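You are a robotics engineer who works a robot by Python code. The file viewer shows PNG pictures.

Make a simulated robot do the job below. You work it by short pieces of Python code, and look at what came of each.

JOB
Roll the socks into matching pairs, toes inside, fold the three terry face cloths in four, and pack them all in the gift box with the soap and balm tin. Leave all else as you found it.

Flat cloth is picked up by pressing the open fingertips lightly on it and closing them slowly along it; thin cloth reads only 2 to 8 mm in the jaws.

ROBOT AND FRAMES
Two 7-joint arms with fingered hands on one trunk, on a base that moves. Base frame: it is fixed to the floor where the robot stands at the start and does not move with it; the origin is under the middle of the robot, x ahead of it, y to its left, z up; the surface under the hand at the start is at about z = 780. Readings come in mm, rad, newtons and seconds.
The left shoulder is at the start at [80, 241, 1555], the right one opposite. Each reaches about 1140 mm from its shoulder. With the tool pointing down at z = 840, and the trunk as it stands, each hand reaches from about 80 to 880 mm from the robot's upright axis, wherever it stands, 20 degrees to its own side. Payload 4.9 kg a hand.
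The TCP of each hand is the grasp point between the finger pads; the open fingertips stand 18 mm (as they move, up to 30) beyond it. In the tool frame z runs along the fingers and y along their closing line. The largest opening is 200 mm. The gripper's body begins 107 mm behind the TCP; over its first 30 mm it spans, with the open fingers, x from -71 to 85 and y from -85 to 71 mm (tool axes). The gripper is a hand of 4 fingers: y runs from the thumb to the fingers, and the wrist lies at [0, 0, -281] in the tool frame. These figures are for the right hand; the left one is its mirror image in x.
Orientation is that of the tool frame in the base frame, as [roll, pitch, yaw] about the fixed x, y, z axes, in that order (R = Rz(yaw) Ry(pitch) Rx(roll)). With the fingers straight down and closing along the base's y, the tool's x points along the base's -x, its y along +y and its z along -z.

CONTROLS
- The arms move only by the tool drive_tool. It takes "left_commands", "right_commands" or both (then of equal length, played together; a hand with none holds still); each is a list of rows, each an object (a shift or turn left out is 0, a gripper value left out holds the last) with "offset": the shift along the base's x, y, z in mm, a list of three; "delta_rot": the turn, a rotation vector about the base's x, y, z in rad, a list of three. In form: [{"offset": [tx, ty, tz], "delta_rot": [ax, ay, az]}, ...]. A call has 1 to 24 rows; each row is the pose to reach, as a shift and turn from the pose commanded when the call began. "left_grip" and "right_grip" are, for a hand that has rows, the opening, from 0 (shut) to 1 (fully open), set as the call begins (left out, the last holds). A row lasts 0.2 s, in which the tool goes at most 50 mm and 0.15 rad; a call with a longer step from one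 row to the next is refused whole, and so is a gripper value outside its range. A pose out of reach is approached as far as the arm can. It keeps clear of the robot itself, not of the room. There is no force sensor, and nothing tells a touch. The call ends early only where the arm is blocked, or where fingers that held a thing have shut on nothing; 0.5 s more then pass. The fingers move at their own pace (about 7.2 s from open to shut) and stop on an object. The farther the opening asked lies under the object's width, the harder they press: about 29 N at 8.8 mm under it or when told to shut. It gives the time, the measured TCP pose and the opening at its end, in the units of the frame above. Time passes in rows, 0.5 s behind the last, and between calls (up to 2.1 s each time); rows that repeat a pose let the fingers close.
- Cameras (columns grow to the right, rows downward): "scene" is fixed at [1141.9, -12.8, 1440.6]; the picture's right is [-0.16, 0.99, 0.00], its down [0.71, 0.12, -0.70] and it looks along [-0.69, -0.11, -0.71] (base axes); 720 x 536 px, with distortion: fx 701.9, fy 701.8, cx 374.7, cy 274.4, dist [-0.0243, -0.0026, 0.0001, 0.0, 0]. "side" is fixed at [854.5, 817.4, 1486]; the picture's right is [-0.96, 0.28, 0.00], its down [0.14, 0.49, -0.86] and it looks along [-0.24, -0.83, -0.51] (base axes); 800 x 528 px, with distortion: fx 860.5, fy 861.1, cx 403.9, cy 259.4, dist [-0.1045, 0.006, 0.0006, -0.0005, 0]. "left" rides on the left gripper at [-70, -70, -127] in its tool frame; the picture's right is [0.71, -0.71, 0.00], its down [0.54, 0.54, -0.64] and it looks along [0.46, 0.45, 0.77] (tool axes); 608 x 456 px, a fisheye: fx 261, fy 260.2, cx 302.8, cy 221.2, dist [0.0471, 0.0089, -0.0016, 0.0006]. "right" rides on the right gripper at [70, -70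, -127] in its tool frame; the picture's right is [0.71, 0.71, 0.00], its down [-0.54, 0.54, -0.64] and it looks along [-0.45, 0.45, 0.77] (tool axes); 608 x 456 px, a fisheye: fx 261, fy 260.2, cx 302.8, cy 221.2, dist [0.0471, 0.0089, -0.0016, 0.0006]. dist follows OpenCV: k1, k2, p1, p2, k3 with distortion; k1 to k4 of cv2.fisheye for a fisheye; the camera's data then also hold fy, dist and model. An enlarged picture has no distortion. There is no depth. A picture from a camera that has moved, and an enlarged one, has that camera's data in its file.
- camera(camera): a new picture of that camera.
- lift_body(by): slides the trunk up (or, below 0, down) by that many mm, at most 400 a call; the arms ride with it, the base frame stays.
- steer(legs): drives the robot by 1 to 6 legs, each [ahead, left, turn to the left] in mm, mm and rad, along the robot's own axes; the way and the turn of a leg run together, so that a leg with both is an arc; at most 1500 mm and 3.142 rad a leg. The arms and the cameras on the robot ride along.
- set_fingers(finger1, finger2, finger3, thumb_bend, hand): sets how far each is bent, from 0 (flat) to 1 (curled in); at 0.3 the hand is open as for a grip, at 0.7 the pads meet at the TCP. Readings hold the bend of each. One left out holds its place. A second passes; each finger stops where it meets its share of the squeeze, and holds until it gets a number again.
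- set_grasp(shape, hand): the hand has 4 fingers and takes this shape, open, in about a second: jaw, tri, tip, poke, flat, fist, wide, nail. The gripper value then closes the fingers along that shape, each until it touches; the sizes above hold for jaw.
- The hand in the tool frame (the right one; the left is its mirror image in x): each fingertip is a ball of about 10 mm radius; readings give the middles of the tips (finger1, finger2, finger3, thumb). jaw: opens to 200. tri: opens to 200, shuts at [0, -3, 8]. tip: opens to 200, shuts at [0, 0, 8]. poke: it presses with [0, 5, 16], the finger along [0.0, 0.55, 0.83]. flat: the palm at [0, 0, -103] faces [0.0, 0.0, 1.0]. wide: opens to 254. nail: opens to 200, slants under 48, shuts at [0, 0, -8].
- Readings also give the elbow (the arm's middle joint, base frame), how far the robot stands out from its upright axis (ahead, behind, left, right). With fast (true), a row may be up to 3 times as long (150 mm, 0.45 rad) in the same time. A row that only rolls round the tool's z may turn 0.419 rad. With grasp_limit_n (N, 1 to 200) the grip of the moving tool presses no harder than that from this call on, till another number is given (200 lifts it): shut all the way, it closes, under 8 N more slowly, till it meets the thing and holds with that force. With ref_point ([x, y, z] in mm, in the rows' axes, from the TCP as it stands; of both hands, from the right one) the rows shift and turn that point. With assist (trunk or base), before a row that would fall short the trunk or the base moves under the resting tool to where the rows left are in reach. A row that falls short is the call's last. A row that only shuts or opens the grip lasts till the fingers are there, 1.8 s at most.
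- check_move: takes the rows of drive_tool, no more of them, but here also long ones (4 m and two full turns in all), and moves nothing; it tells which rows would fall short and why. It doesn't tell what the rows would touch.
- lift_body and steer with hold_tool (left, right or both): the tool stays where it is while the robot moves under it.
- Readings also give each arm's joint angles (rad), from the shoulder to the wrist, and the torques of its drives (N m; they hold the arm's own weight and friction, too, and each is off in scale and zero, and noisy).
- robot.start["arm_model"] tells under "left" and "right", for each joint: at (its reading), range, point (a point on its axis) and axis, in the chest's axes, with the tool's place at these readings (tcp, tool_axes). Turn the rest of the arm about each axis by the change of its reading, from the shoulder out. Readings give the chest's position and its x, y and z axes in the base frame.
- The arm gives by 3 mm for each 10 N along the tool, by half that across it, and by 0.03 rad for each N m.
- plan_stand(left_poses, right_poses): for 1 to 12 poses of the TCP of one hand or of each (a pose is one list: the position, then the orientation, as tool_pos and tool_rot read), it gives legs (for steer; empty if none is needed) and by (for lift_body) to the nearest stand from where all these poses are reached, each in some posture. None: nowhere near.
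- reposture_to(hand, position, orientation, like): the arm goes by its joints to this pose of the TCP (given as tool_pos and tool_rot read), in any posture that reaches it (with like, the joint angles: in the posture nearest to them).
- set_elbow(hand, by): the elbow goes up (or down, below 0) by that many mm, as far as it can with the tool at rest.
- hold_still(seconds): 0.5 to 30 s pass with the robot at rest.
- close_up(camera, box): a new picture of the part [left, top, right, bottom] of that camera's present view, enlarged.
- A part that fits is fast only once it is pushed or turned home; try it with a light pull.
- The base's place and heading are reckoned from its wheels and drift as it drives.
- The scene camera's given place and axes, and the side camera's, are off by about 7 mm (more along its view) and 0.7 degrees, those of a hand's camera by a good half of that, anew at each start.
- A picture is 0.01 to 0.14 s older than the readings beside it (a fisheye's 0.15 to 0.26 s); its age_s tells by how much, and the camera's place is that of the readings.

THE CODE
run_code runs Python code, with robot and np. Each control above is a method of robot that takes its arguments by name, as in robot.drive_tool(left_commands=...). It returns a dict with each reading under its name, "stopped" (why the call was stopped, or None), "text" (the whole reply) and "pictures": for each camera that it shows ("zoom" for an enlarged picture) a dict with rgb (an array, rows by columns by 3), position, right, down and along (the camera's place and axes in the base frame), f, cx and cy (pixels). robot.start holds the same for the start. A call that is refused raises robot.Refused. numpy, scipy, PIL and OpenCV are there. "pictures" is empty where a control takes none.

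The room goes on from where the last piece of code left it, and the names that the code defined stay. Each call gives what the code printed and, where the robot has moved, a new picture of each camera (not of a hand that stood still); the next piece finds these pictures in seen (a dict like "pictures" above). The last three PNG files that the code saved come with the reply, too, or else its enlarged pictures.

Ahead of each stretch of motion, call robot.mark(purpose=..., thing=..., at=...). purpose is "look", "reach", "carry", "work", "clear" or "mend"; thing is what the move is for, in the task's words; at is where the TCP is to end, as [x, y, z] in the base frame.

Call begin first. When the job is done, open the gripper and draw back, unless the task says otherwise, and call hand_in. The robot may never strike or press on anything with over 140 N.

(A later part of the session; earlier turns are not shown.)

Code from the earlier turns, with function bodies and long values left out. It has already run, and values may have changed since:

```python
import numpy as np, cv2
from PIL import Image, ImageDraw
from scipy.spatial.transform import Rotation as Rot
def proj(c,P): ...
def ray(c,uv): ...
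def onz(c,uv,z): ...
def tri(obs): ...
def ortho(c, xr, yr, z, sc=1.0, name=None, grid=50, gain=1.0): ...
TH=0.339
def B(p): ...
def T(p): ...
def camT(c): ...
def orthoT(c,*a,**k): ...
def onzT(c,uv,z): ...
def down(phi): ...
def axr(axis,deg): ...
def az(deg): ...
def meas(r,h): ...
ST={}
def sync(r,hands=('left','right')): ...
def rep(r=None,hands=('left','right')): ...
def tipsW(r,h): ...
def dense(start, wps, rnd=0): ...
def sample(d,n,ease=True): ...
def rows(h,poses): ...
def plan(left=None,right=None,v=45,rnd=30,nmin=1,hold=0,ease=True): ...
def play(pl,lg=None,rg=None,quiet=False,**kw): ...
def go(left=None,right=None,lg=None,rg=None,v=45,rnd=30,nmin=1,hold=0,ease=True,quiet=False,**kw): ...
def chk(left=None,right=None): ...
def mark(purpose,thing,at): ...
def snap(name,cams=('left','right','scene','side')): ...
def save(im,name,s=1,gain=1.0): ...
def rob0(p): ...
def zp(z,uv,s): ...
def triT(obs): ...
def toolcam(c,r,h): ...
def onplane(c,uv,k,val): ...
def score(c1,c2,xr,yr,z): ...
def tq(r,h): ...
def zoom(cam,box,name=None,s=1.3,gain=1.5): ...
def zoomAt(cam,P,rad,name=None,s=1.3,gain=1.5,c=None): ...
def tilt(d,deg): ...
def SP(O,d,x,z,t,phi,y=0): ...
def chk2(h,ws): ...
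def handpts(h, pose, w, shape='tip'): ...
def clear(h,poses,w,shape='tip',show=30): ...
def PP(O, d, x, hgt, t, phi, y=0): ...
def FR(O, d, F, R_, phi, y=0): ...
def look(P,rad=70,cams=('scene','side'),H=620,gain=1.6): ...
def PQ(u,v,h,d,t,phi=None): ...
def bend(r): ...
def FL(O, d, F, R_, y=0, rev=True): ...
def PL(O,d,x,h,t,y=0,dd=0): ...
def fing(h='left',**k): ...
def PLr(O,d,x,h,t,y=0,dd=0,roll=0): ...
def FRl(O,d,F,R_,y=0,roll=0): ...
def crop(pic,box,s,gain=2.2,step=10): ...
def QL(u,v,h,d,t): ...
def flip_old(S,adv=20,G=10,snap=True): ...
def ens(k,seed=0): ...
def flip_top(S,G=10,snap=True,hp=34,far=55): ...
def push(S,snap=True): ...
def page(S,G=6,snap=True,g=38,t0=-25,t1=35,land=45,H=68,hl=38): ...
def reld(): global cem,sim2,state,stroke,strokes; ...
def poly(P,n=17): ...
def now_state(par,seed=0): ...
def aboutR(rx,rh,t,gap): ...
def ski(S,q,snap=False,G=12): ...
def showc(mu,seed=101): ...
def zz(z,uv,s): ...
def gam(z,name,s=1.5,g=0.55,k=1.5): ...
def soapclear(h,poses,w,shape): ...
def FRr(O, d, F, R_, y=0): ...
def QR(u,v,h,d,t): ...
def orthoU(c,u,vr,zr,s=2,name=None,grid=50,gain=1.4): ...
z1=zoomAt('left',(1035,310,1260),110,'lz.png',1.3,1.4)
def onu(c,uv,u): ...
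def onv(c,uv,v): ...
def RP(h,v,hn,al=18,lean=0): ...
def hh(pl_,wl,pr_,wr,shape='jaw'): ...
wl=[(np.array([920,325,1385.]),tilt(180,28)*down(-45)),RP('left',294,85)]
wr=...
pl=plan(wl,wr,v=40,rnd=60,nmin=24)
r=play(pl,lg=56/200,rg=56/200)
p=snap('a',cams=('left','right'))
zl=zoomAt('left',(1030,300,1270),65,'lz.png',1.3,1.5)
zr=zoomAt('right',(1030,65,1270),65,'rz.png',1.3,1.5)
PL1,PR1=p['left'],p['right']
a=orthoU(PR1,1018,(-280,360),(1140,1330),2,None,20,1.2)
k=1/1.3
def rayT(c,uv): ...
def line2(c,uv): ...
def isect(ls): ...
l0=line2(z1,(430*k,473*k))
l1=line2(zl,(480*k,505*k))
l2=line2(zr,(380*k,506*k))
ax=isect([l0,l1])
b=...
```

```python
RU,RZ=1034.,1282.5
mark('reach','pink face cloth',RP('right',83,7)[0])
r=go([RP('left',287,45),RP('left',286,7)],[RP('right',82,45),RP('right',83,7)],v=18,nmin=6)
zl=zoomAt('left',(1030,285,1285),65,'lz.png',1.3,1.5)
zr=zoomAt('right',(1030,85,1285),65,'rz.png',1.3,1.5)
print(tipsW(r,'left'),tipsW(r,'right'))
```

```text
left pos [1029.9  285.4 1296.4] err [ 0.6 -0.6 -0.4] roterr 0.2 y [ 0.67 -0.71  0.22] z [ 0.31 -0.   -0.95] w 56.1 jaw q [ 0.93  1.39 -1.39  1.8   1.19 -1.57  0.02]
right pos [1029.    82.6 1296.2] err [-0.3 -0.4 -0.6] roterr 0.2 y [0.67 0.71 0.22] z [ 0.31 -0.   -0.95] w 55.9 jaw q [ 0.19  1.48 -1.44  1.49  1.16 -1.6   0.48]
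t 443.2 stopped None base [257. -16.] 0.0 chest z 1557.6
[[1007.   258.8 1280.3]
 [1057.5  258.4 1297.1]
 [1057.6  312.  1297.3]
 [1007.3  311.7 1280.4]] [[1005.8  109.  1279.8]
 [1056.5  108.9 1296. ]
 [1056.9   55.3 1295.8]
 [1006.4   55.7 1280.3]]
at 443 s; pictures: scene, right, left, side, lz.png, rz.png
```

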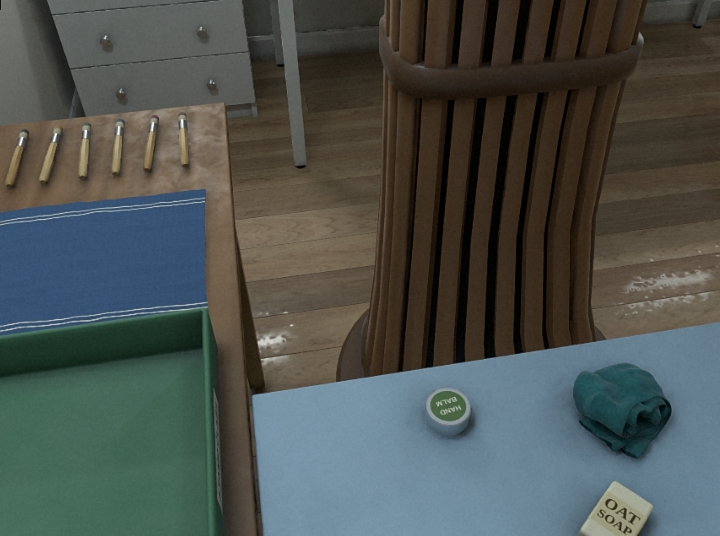

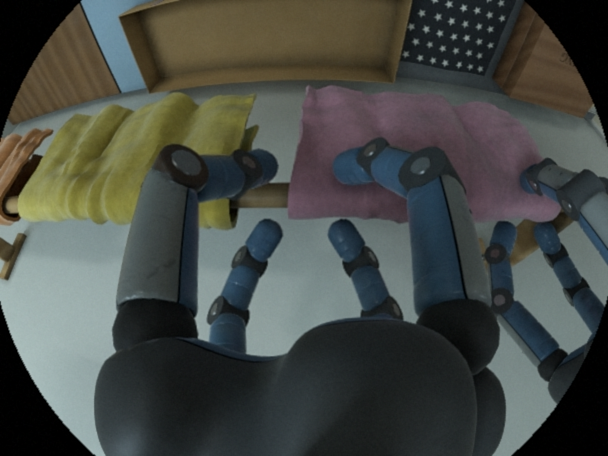

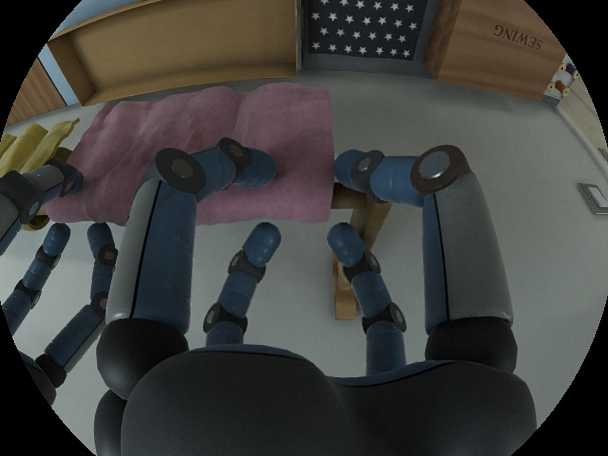

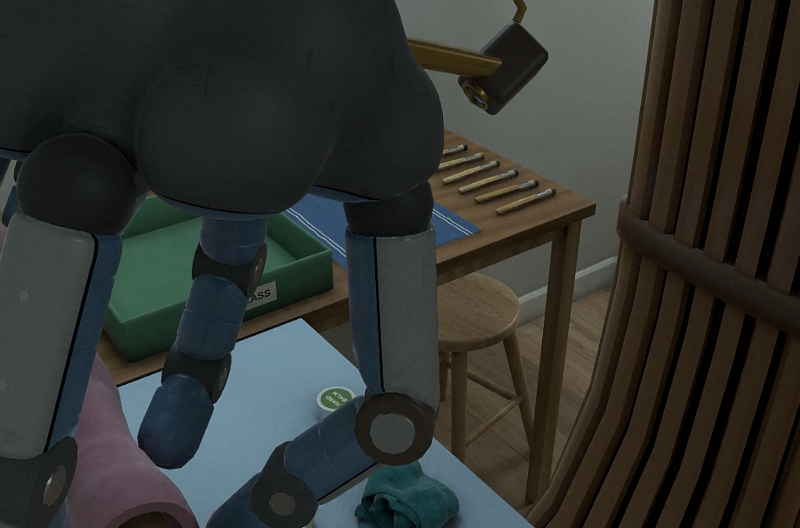

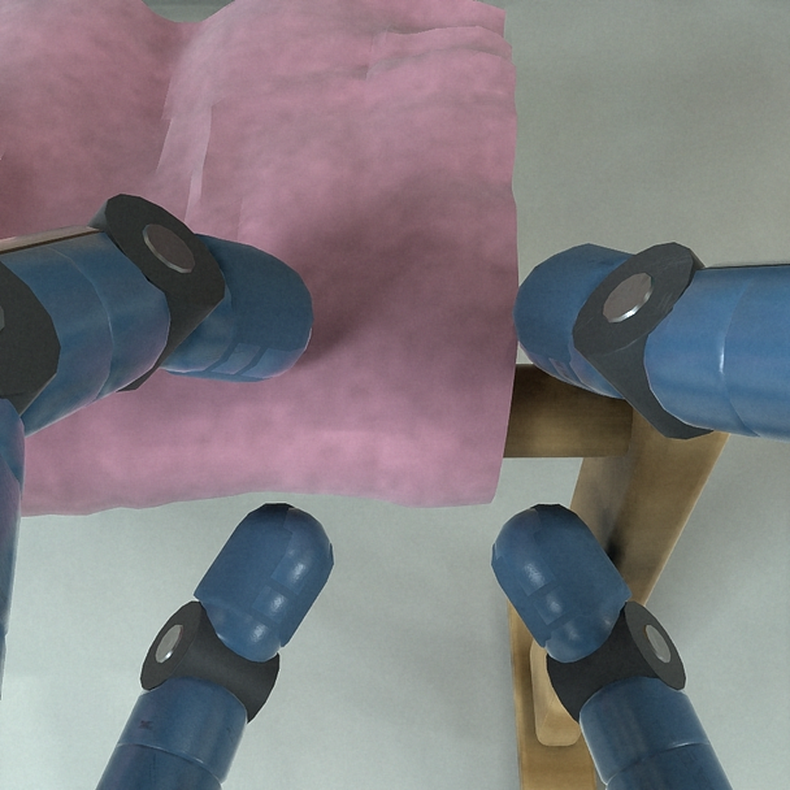

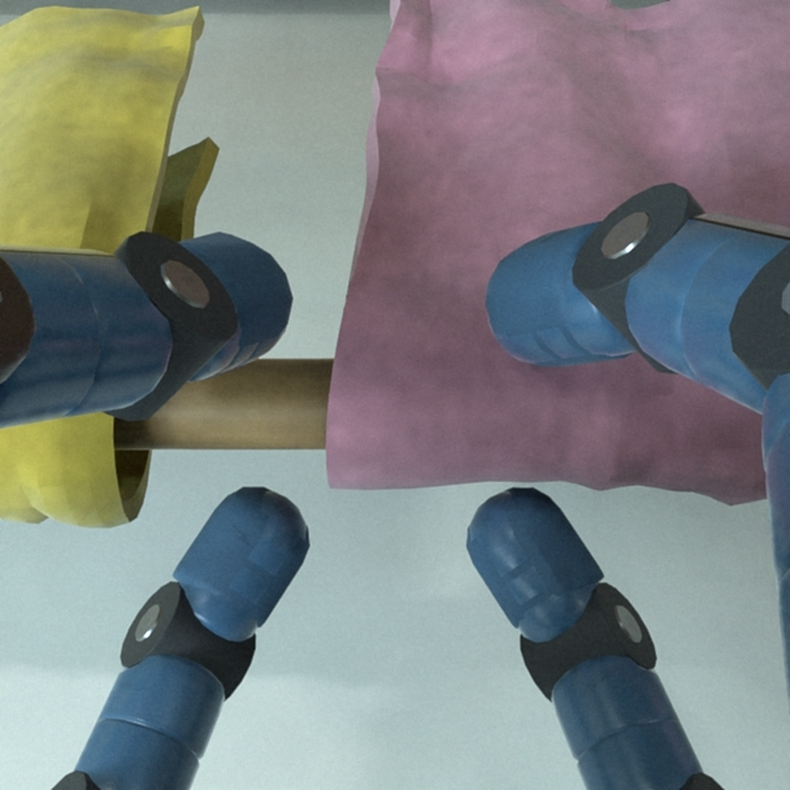

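```python
def rawrows(h,poses):
    p0,R0=ST[h]; out=[]
    Rz=Rot.from_euler('z',TH)
    for p_,R_ in poses:
        out.append({'offset':(B(p_)-B(p0)).tolist(),'delta_rot':Rz.apply((R_*R0.inv()).as_rotvec()).tolist()})
    return out
print(type(pl['right'][0]), pl['right'][0], pl.keys())
```

```text
<class 'tuple'> (array([705.96775705, -65.71723818, 888.91428059]), Rotation.from_matrix(array([[-9.24853702e-01, -3.80323059e-01,  2.45136654e-18],
                            [-3.80323059e-01,  9.24853702e-01,  1.23029365e-19],
                            [-2.31394633e-18, -8.18527058e-19, -1.00000000e+00]]))) dict_keys(['left', 'right'])
at 443 s; pictures: none, as the robot has not moved
```

```python
def railclose(vl0,vl1,vr0,vr1,Rc=24.5,w0=56,al=18,n=10,hold=2):
    L=[];R_=[]
    for i in range(1,n+1):
        w_=max(0,w0-5.6*i); a=(w_/2+10)/2**.5; hn=np.sqrt(max(Rc**2-a*a,49)); f_=i/n
        L.append(RP('left',vl0+(vl1-vl0)*f_,hn,al)); R_.append(RP('right',vr0+(vr1-vr0)*f_,hn,al))
    return {'left':L+[L[-1]]*hold,'right':R_+[R_[-1]]*hold}
pl=railclose(286,279,83,93)
mark('work','pink face cloth: pinch the fold',pl['right'][-1][0])
r=play(pl,lg=0,rg=0,grasp_limit_n=10)
zl=zoomAt('left',(1030,275,1295),65,'lz.png',1.3,1.5)
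zr=zoomAt('right',(1030,95,1295),65,'rz.png',1.3,1.5)
print(tipsW(r,'left'),tipsW(r,'right'))
```

```text
left pos [1024.4  278.8 1312.6] err [ 0.1 -0.2  0.2] roterr 0.2 y [ 0.67 -0.71  0.22] z [ 0.31 -0.   -0.95] w 21.8 jaw q [ 0.93  1.4  -1.36  1.81  1.21 -1.6   0.04]
right pos [1023.7   92.5 1312.6] err [-0.5 -0.5  0.2] roterr 0.2 y [0.67 0.71 0.22] z [ 0.31 -0.   -0.95] w 17.1 jaw q [ 0.17  1.49 -1.42  1.49  1.17 -1.63  0.49]
t 447.4 stopped None base [256. -16.] 0.0 chest z 1557.6
[[1013.2  266.5 1302.8]
 [1037.4  268.6 1309.8]
 [1033.8  287.3 1310.9]
 [1013.9  292.4 1302.6]] [[1013.4  105.4 1302. ]
 [1037.3  103.4 1308.6]
 [1033.    82.4 1309.3]
 [1015.8   81.5 1302.8]]
at 447 s; pictures: scene, right, left, side, lz.png, rz.png
```

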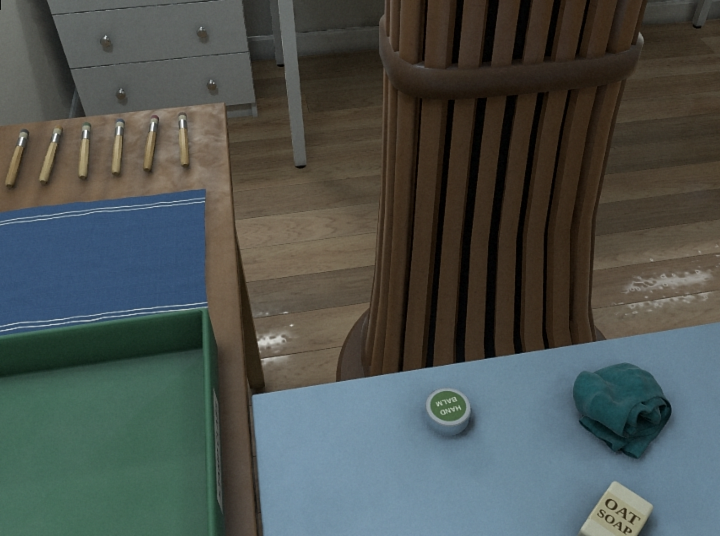

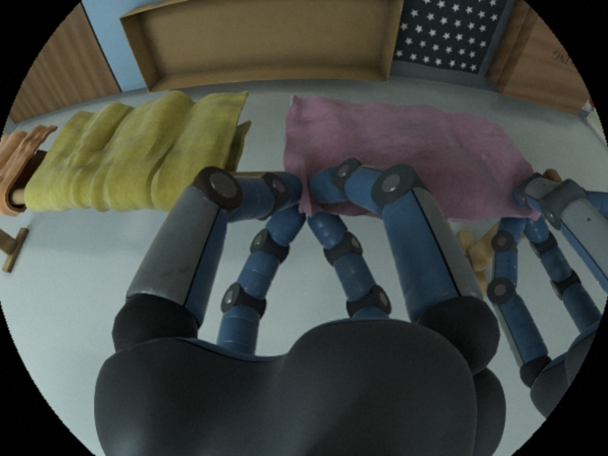

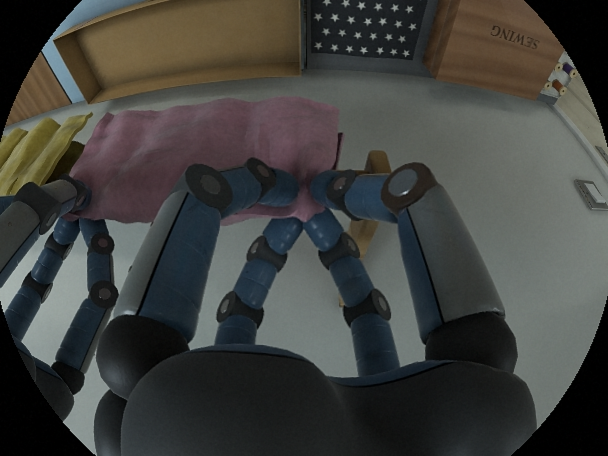

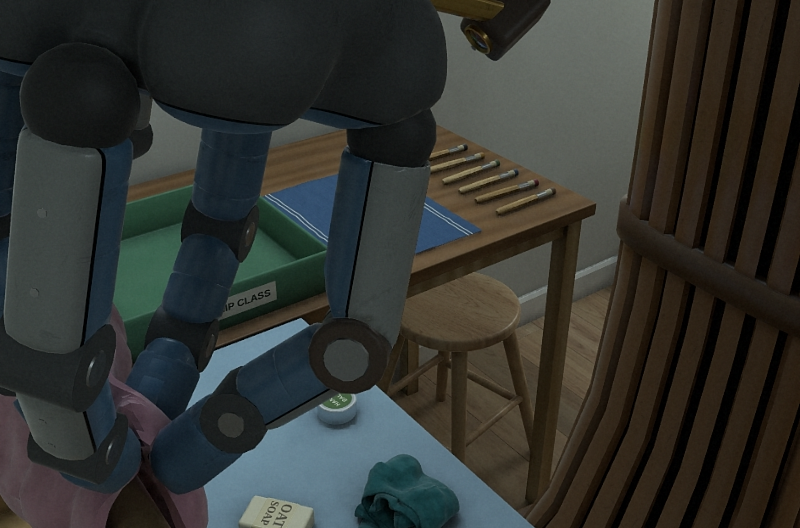

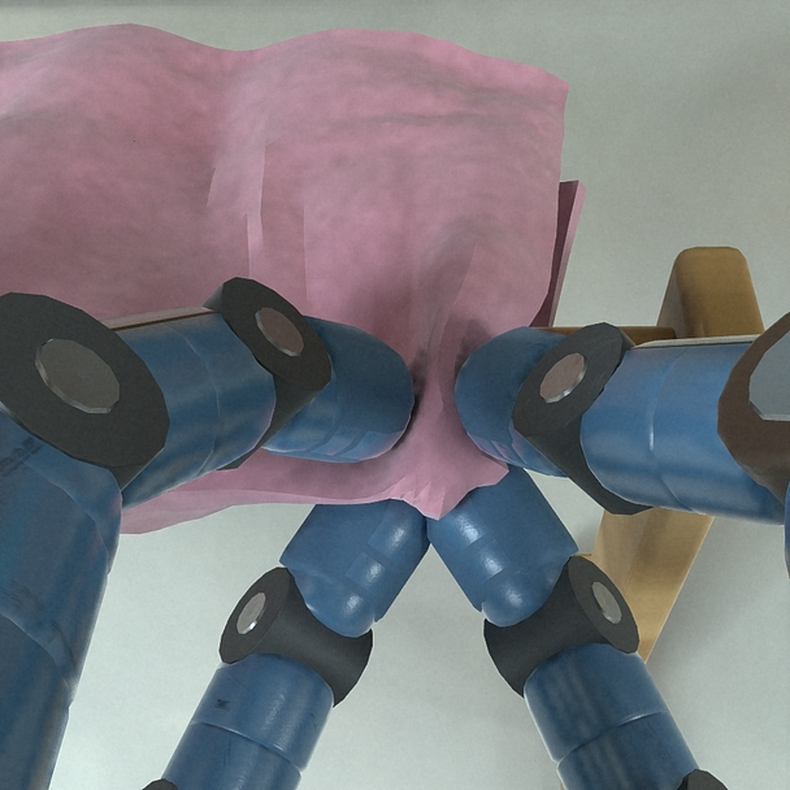

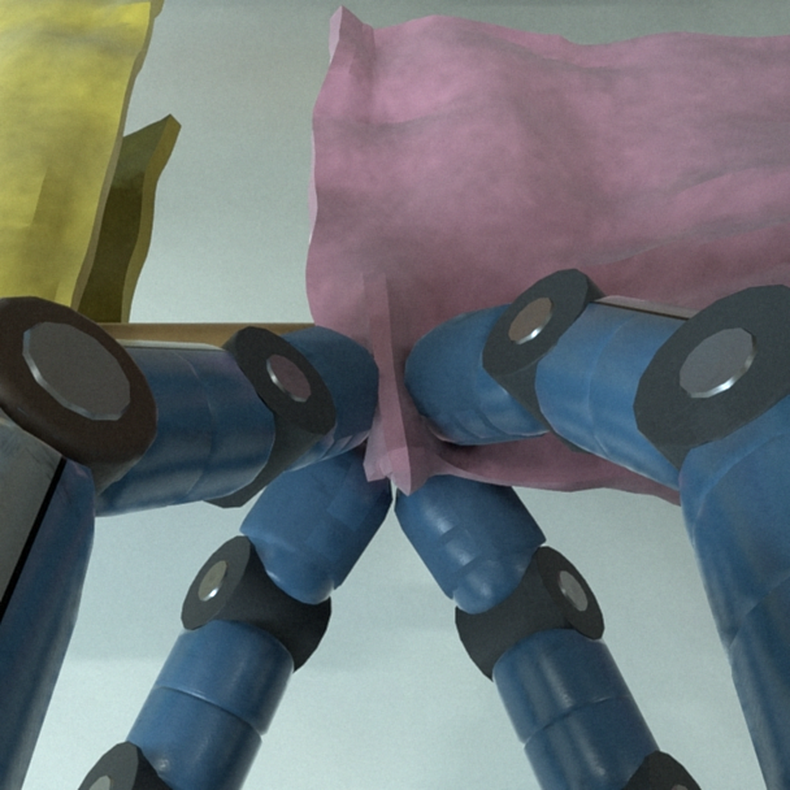

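```python
def HP(h,u,v,z,al=0,lean=0,yaw=0):
    # pinch (ball plane centre) at u,v,z; wrist leans toward the robot by al and outward by lean; whole hand yawed
    R_=tilt(180,al)*tilt(270 if h=='right' else 90,lean)*down(45 if h=='right' else -45)
    R_=Rot.from_euler('z',yaw,degrees=True)*R_
    return (np.array([u,v,z],float)-8*R_.apply([0,0,1]),R_)
wl=[HP('left',1022,279,1345,18),HP('left',1005,279,1390,18),HP('left',950,279,1400,18),HP('left',900,270,1370,16)]
wr=[HP('right',1022,93,1345,18),HP('right',1005,93,1390,18),HP('right',950,93,1400,18),HP('right',900,84,1370,16)]
chk2('left',wl); chk2('right',wr)
mark('carry','pink face cloth',wr[-1][0])
r=go(wl[:2],wr[:2],v=18,nmin=6)
p=snap('a',cams=('left','right'))
def flipsave(p,hs=('left','right'),s=1.15,gain=1.25,name='lr.png'):
    ims=[np.clip(cv2.resize(p[h]['rgb'][::-1,::-1],None,fx=s,fy=s,interpolation=cv2.INTER_CUBIC)*gain,0,255).astype(np.uint8) for h in hs]
    Image.fromarray(np.concatenate(ims,1)).save(name)
flipsave(p)
```

```text
left ['every row is in reach']
right ['every row is in reach']
left pos [1003.   278.4 1397.7] err [ 0.4 -0.6  0.1] roterr 0.2 y [ 0.67 -0.71  0.22] z [ 0.31 -0.   -0.95] w 21.8 jaw q [ 0.93  1.5  -1.25  1.85  1.34 -1.69  0.07]
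right pos [1002.4   92.8 1398.1] err [-0.1 -0.2  0.5] roterr 0.2 y [0.67 0.71 0.22] z [ 0.31 -0.   -0.95] w 17.1 jaw q [ 0.17  1.59 -1.34  1.52  1.27 -1.73  0.51]
t 449.1 stopped None base [256. -16.] 0.0 chest z 1554.0
at 449 s; pictures: scene, right, left, side, lr.png
```

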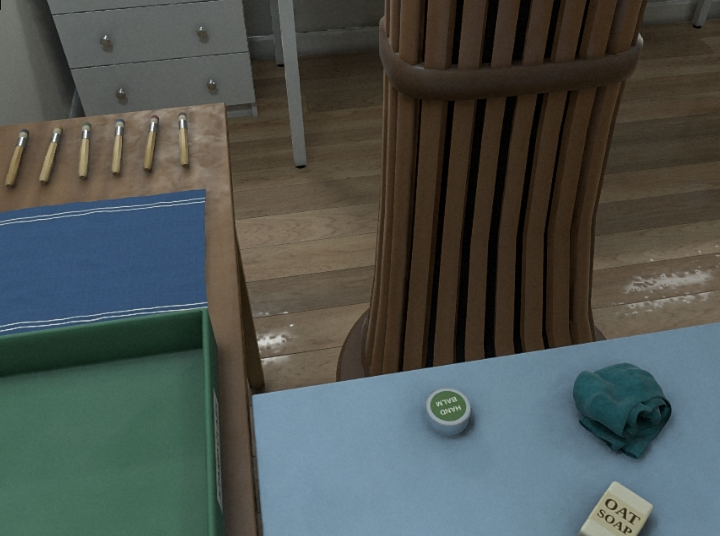

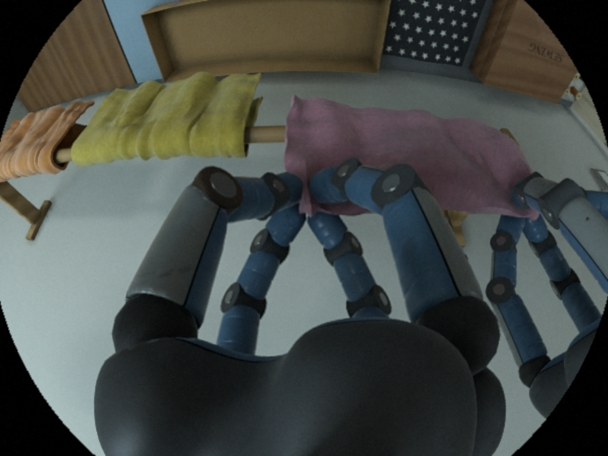

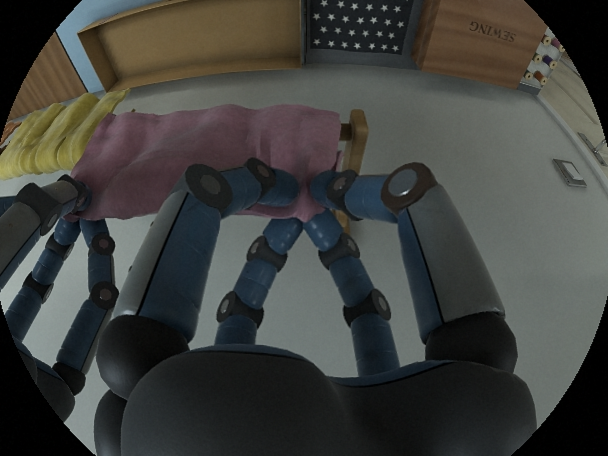

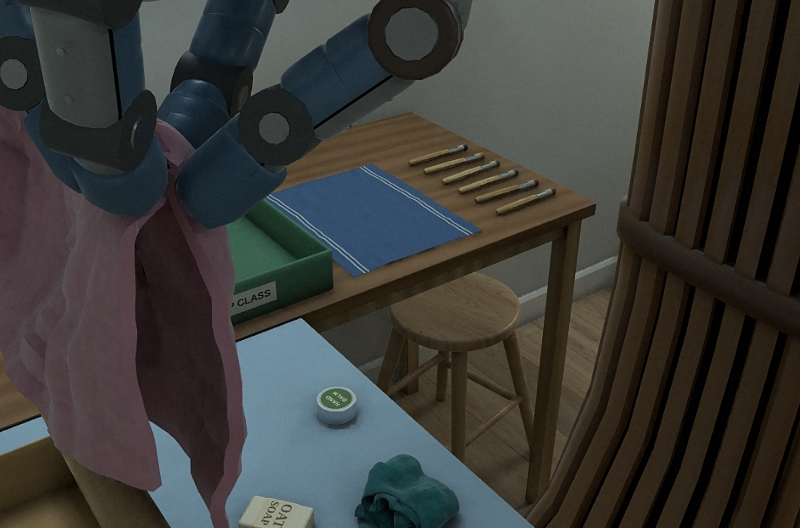

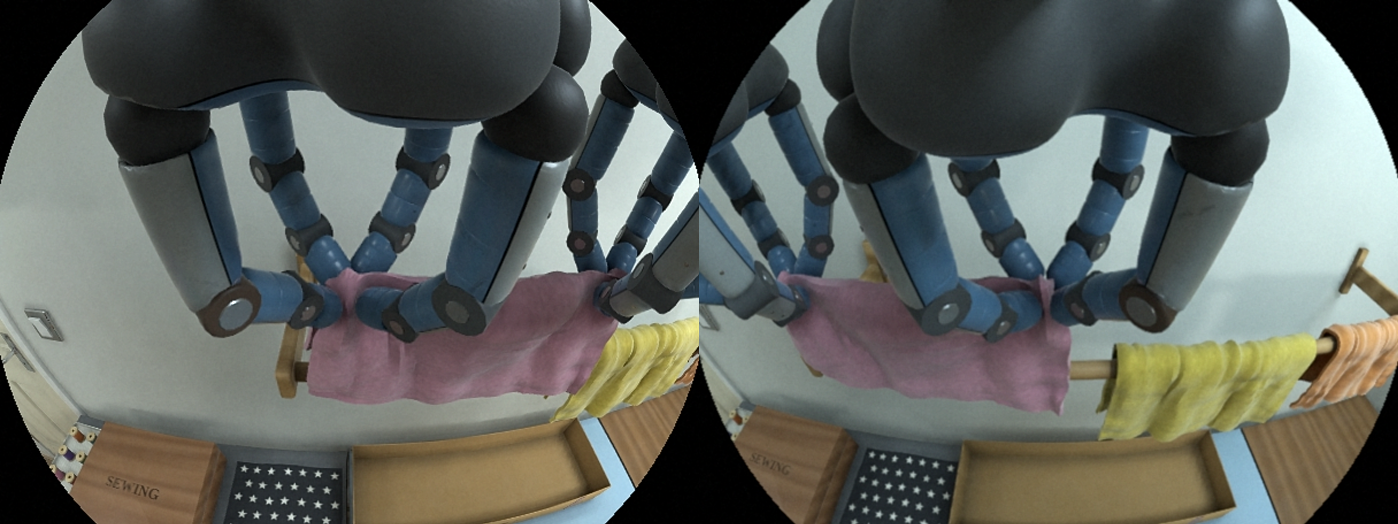

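```python
def pair(u,vc,z,half,al=16,lean=0): return HP('left',u,vc+half,z,al,lean),HP('right',u,vc-half,z,al,lean)
pp=[pair(955,186,1400,93,18),pair(895,140,1360,94,16),pair(880,-170,1130,96,12),pair(885,-285,990,97,8),pair(885,-285,945,97,6)]
wl=[a for a,b in pp]; wr=[b for a,b in pp]
chk2('left',wl); chk2('right',wr)
pe=[pair(850,-285,870,97,10),pair(765,-285,805,97,18)]
chk2('left',wl+[a for a,b in pe]); chk2('right',wr+[b for a,b in pe])
clear('left',wl+[a for a,b in pe],20,'jaw'); clear('right',wr+[b for a,b in pe],20,'jaw')
```

```text
left ['left hand would fall short: row 3, 4, 5 (row 3: the arm would meet the other arm; short by 261.0 mm and 0.035 rad; another posture of the arm reaches the last pose; with assist the robot looks for a place from which the rows are in reach)']
right ['every row is in reach']
left ['left hand would fall short: row 3, 4, 5, 6, 7 (row 3: the arm would meet the other arm; short by 261.0 mm and 0.035 rad; another posture of the arm reaches the last pose; with assist the robot looks for a place from which the rows are in reach)']
right ['every row is in reach']
clear {'tin': (27.4, 6, 2), 'table': (10.1, 6, 2)}
clear {'table': (10.1, 6, 0)}
at 450 s; pictures: scene, side
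```

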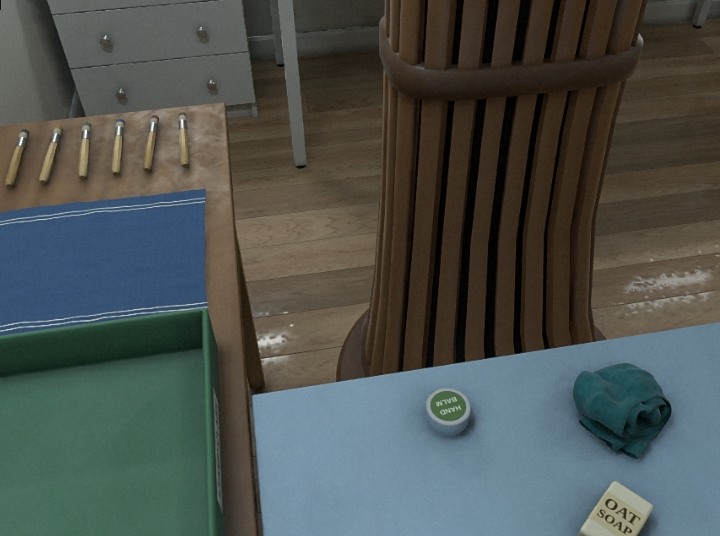

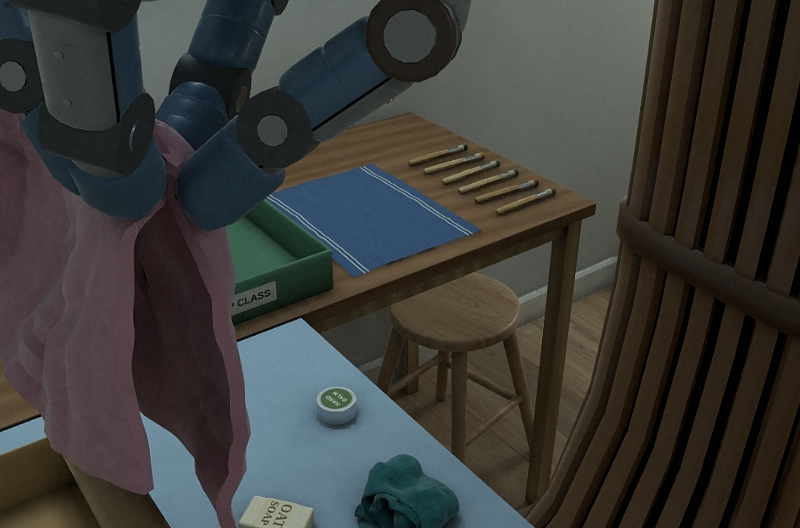

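```python
def chkB(wl,wr):
    t=robot.check_move(left_commands=rawrows('left',wl),right_commands=rawrows('right',wr))['text']
    print([l for l in t.split('\n') if 'reach' in l or 'short' in l])
chkB(wl+[a for a,b in pe],wr+[b for a,b in pe])
# later pick across the strip: right far, left near
pk=(HP('left',775,-285,797,0,35,90),HP('right',860,-285,793,0,5,90))
mid=(HP('left',760,-200,900,5,15,45),HP('right',820,-370,900,5,5,45))
chkB(wl+[a for a,b in pe]+[mid[0],pk[0]],wr+[b for a,b in pe]+[mid[1],pk[1]])
print(hh(pk[0],10,pk[1],56))
```

```text
['every row is in reach']
['every row is in reach']
11.1
at 450 s; pictures: scene, side
```

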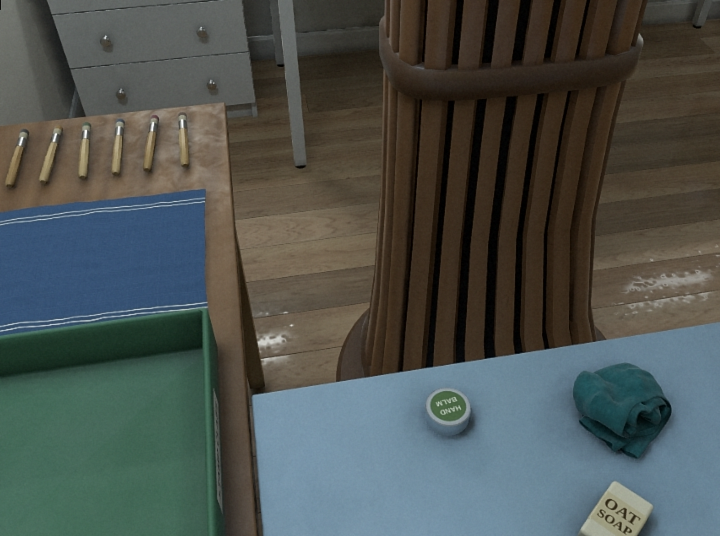

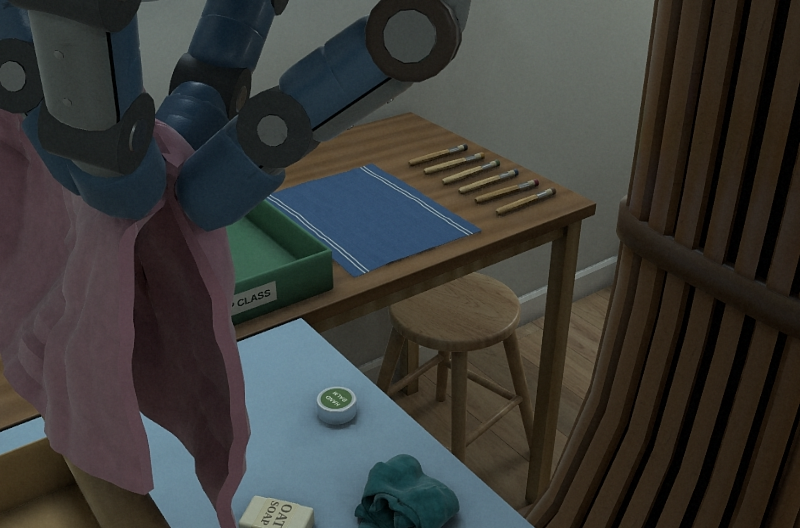

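```python
pp=[pair(955,186,1400,93,18),pair(895,140,1360,94,16),pair(895,-170,1130,96,12),pair(910,-285,990,97,8),pair(910,-285,935,97,6)]
wl=[a for a,b in pp]; wr=[b for a,b in pp]
pl=plan(wl,wr,v=40,rnd=60)
print(len(pl['left']),[round(float(np.linalg.norm(a[0]-b[0]))) for a,b in zip(pl['left'],pl['right'])])
mark('carry','pink face cloth',wr[-1][0])
r=play(pl)
p=snap('a',cams=('left','right'))
flipsave(p)
look((905,-285,870),150)
```

```text
20 [186, 186, 187, 188, 188, 189, 189, 190, 190, 190, 191, 191, 191, 192, 192, 193, 193, 194, 194, 194]
left pos [ 909.2 -188.1  943.6] err [ 0.  -0.1  0.6] roterr 0.3 y [ 0.71 -0.7   0.08] z [ 0.11 -0.   -0.99] w 18.6 jaw q [ 0.01  1.07 -1.65  1.23  1.   -1.31  0.53]
right pos [ 909.3 -382.2  943.3] err [ 0.2 -0.2  0.3] roterr 0.2 y [0.7  0.71 0.07] z [ 0.1   0.   -0.99] w 15.4 jaw q [ 1.1   1.16 -1.93  1.66  1.03 -1.2  -0.06]
t 455.2 stopped None base [256. -16.] 0.0 chest z 1554.6
at 456 s; pictures: scene, right, left, side, lr.png, look.png
```

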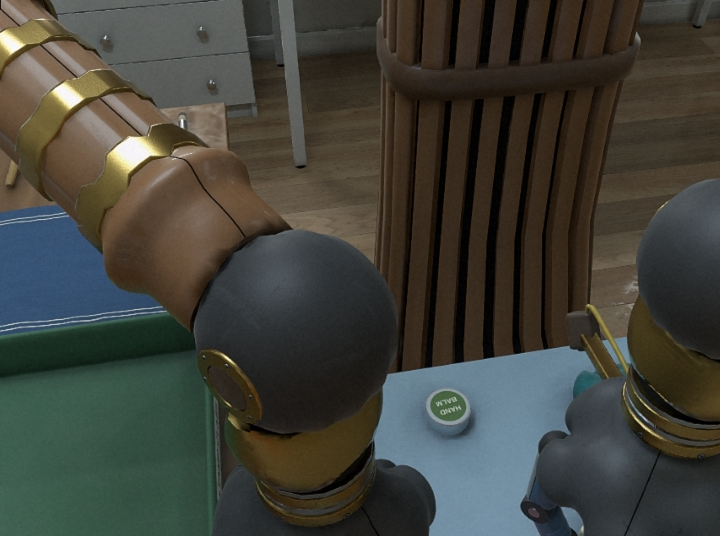

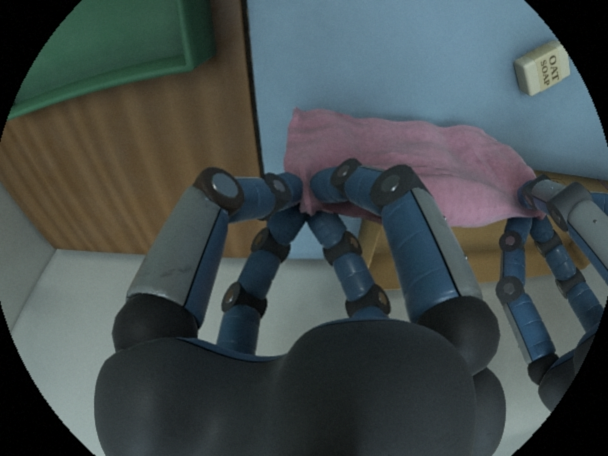

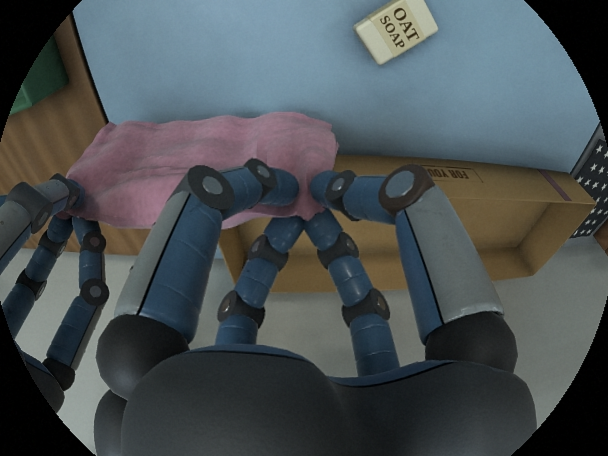

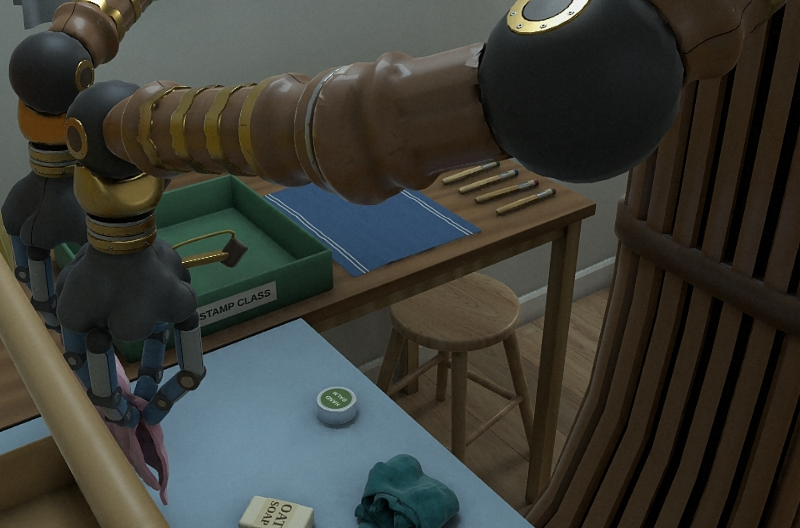

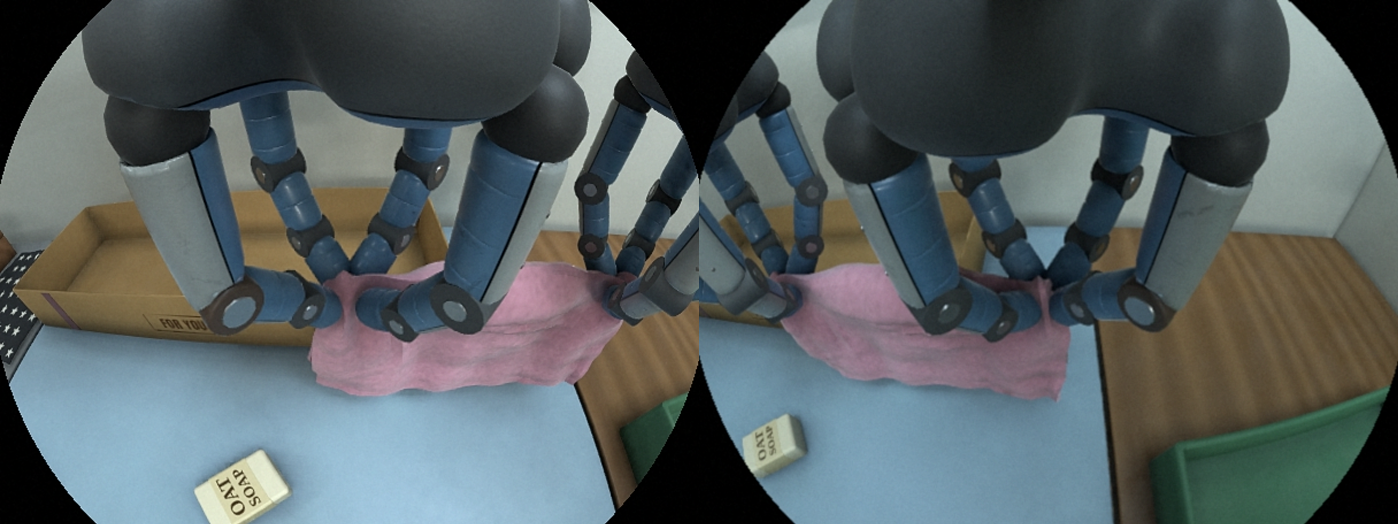

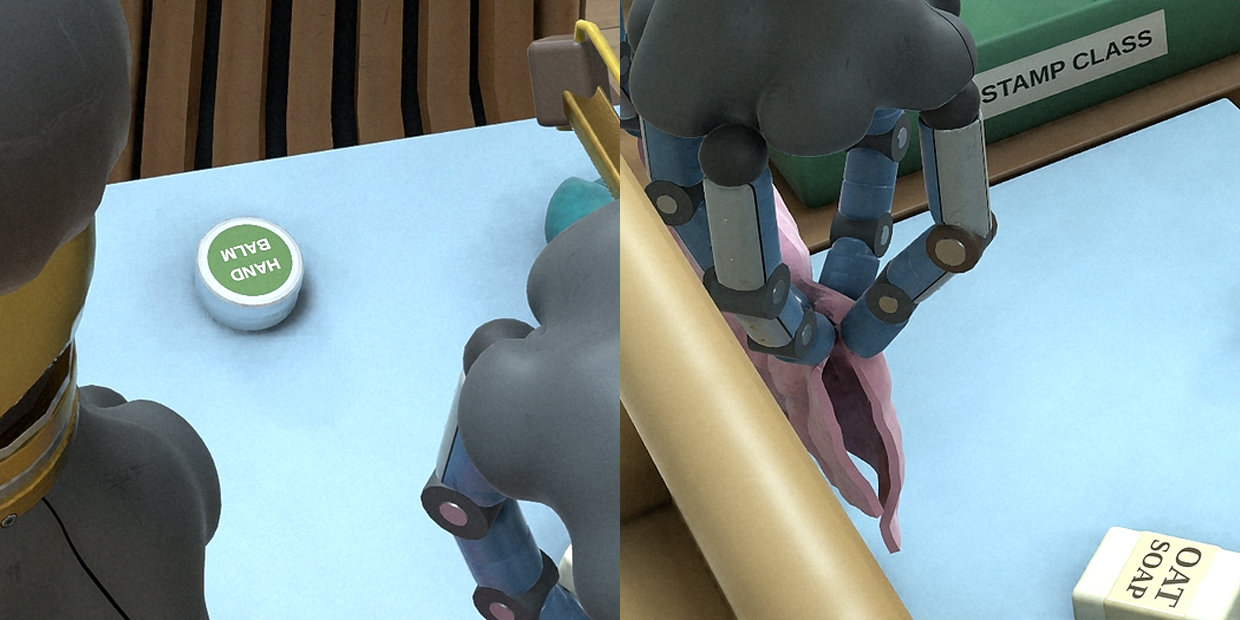

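```python
zs=zoomAt('side',(905,-175,860),70,'sz.png',1.3,1.8)
zl=zoomAt('left',(905,-200,850),90,'lz.png',1.3,1.5)
a=orthoU(p['right'],900,(-440,-130),(760,960),2.2,None,20,1.2); b=orthoU(p['left'],900,(-440,-130),(760,960),2.2,None,20,1.2)
Image.fromarray(np.concatenate([a,b],1)).save('u.png')
```

```text
at 456 s; pictures: sz.png, lz.png, u.png
```

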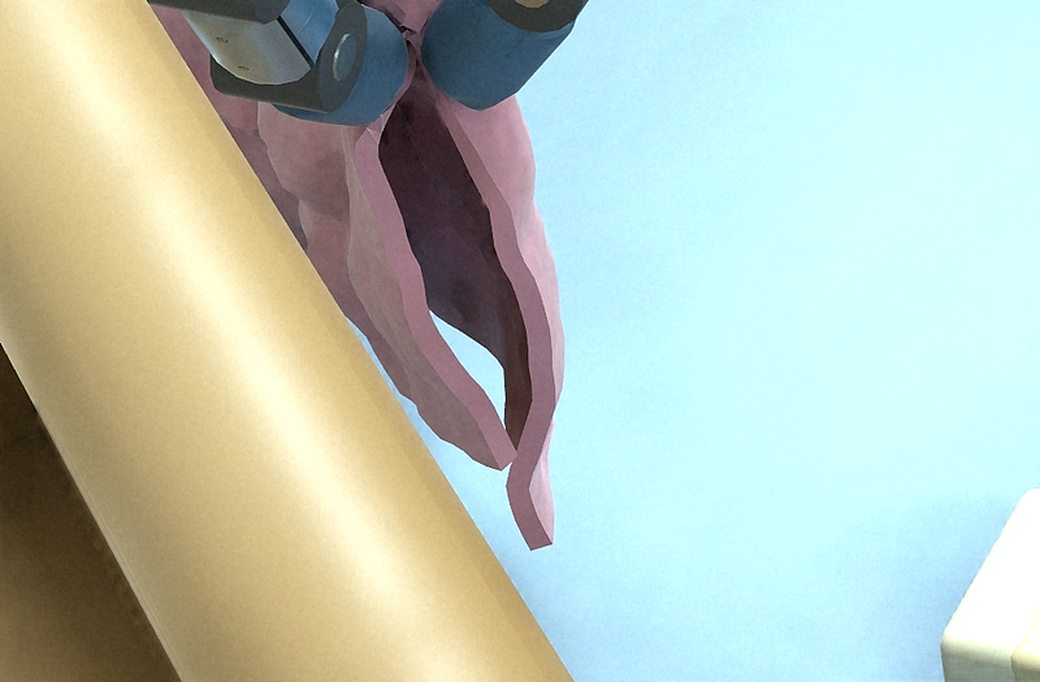

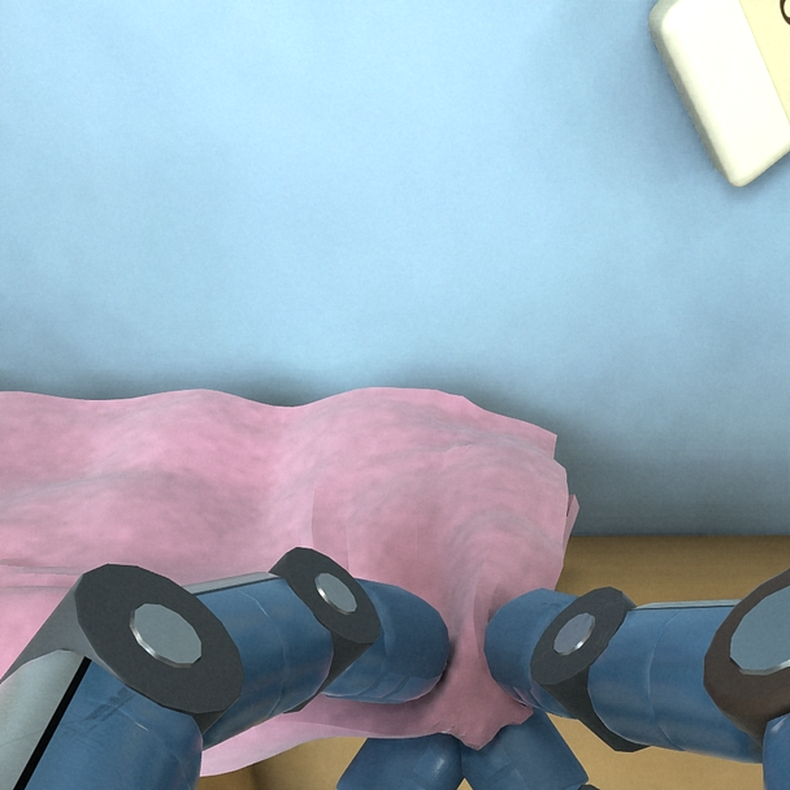

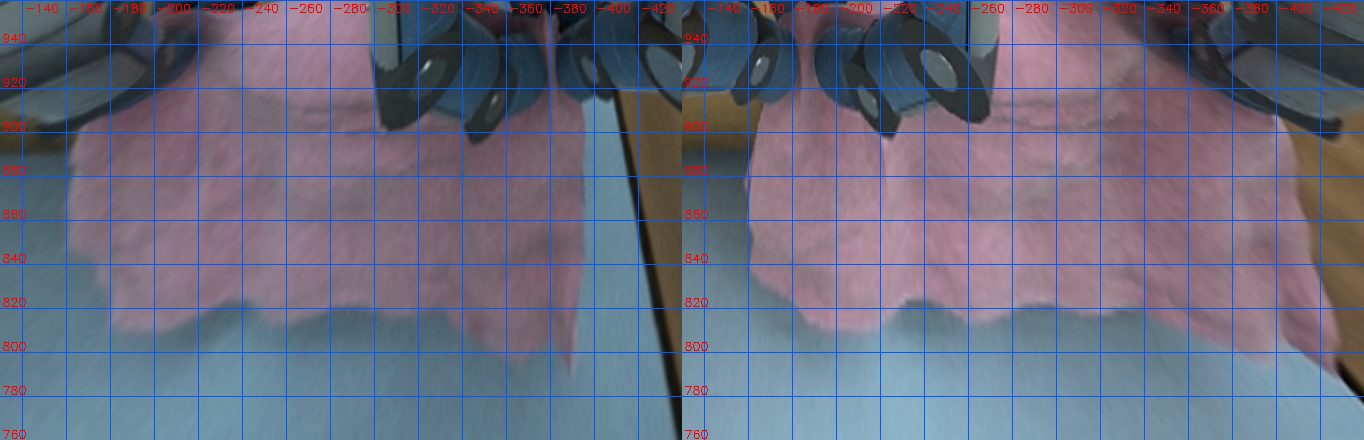

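```python
pp=[pair(885,-285,906,95,8),pair(853,-285,880,95,12),pair(812,-285,846,95,18),pair(778,-285,818,95,25),pair(757,-285,803,95,28)]
wl=[a for a,b in pp]; wr=[b for a,b in pp]
clear('left',wl,35,'jaw'); clear('right',wr,35,'jaw'); print(soapclear('left',wl,20,'jaw'))
chkB(wl,wr)
mark('work','pink face cloth: lay it down halved',wr[-1][0])
r=go(wl,wr,v=22,rnd=20,nmin=10)
p=snap('a',cams=('left','right','scene'))
flipsave(p)
look((810,-285,800),160)
```

```text
clear {'tin': (7.4, 4, 2), 'table': (3.4, 4, 2)}
clear {'table': (3.4, 4, 0)}
33.9
['every row is in reach']
left pos [ 752.8 -189.6  810.7] err [-0.5  0.4  0.6] roterr 0.3 y [ 0.62 -0.71  0.33] z [ 0.47  0.   -0.88] w 18.6 jaw q [-0.01  0.83 -1.97  1.44  0.32 -1.32  1.13]
right pos [ 752.3 -379.8  809.9] err [-0.9  0.2 -0.2] roterr 0.4 y [0.62 0.71 0.34] z [ 0.47  0.01 -0.88] w 15.3 jaw q [ 1.67  0.93 -2.43  1.86  0.18 -0.81  0.18]
t 458.5 stopped None base [257. -16.] 0.0 chest z 1554.9
at 458 s; pictures: scene, right, left, side, lr.png, look.png
```

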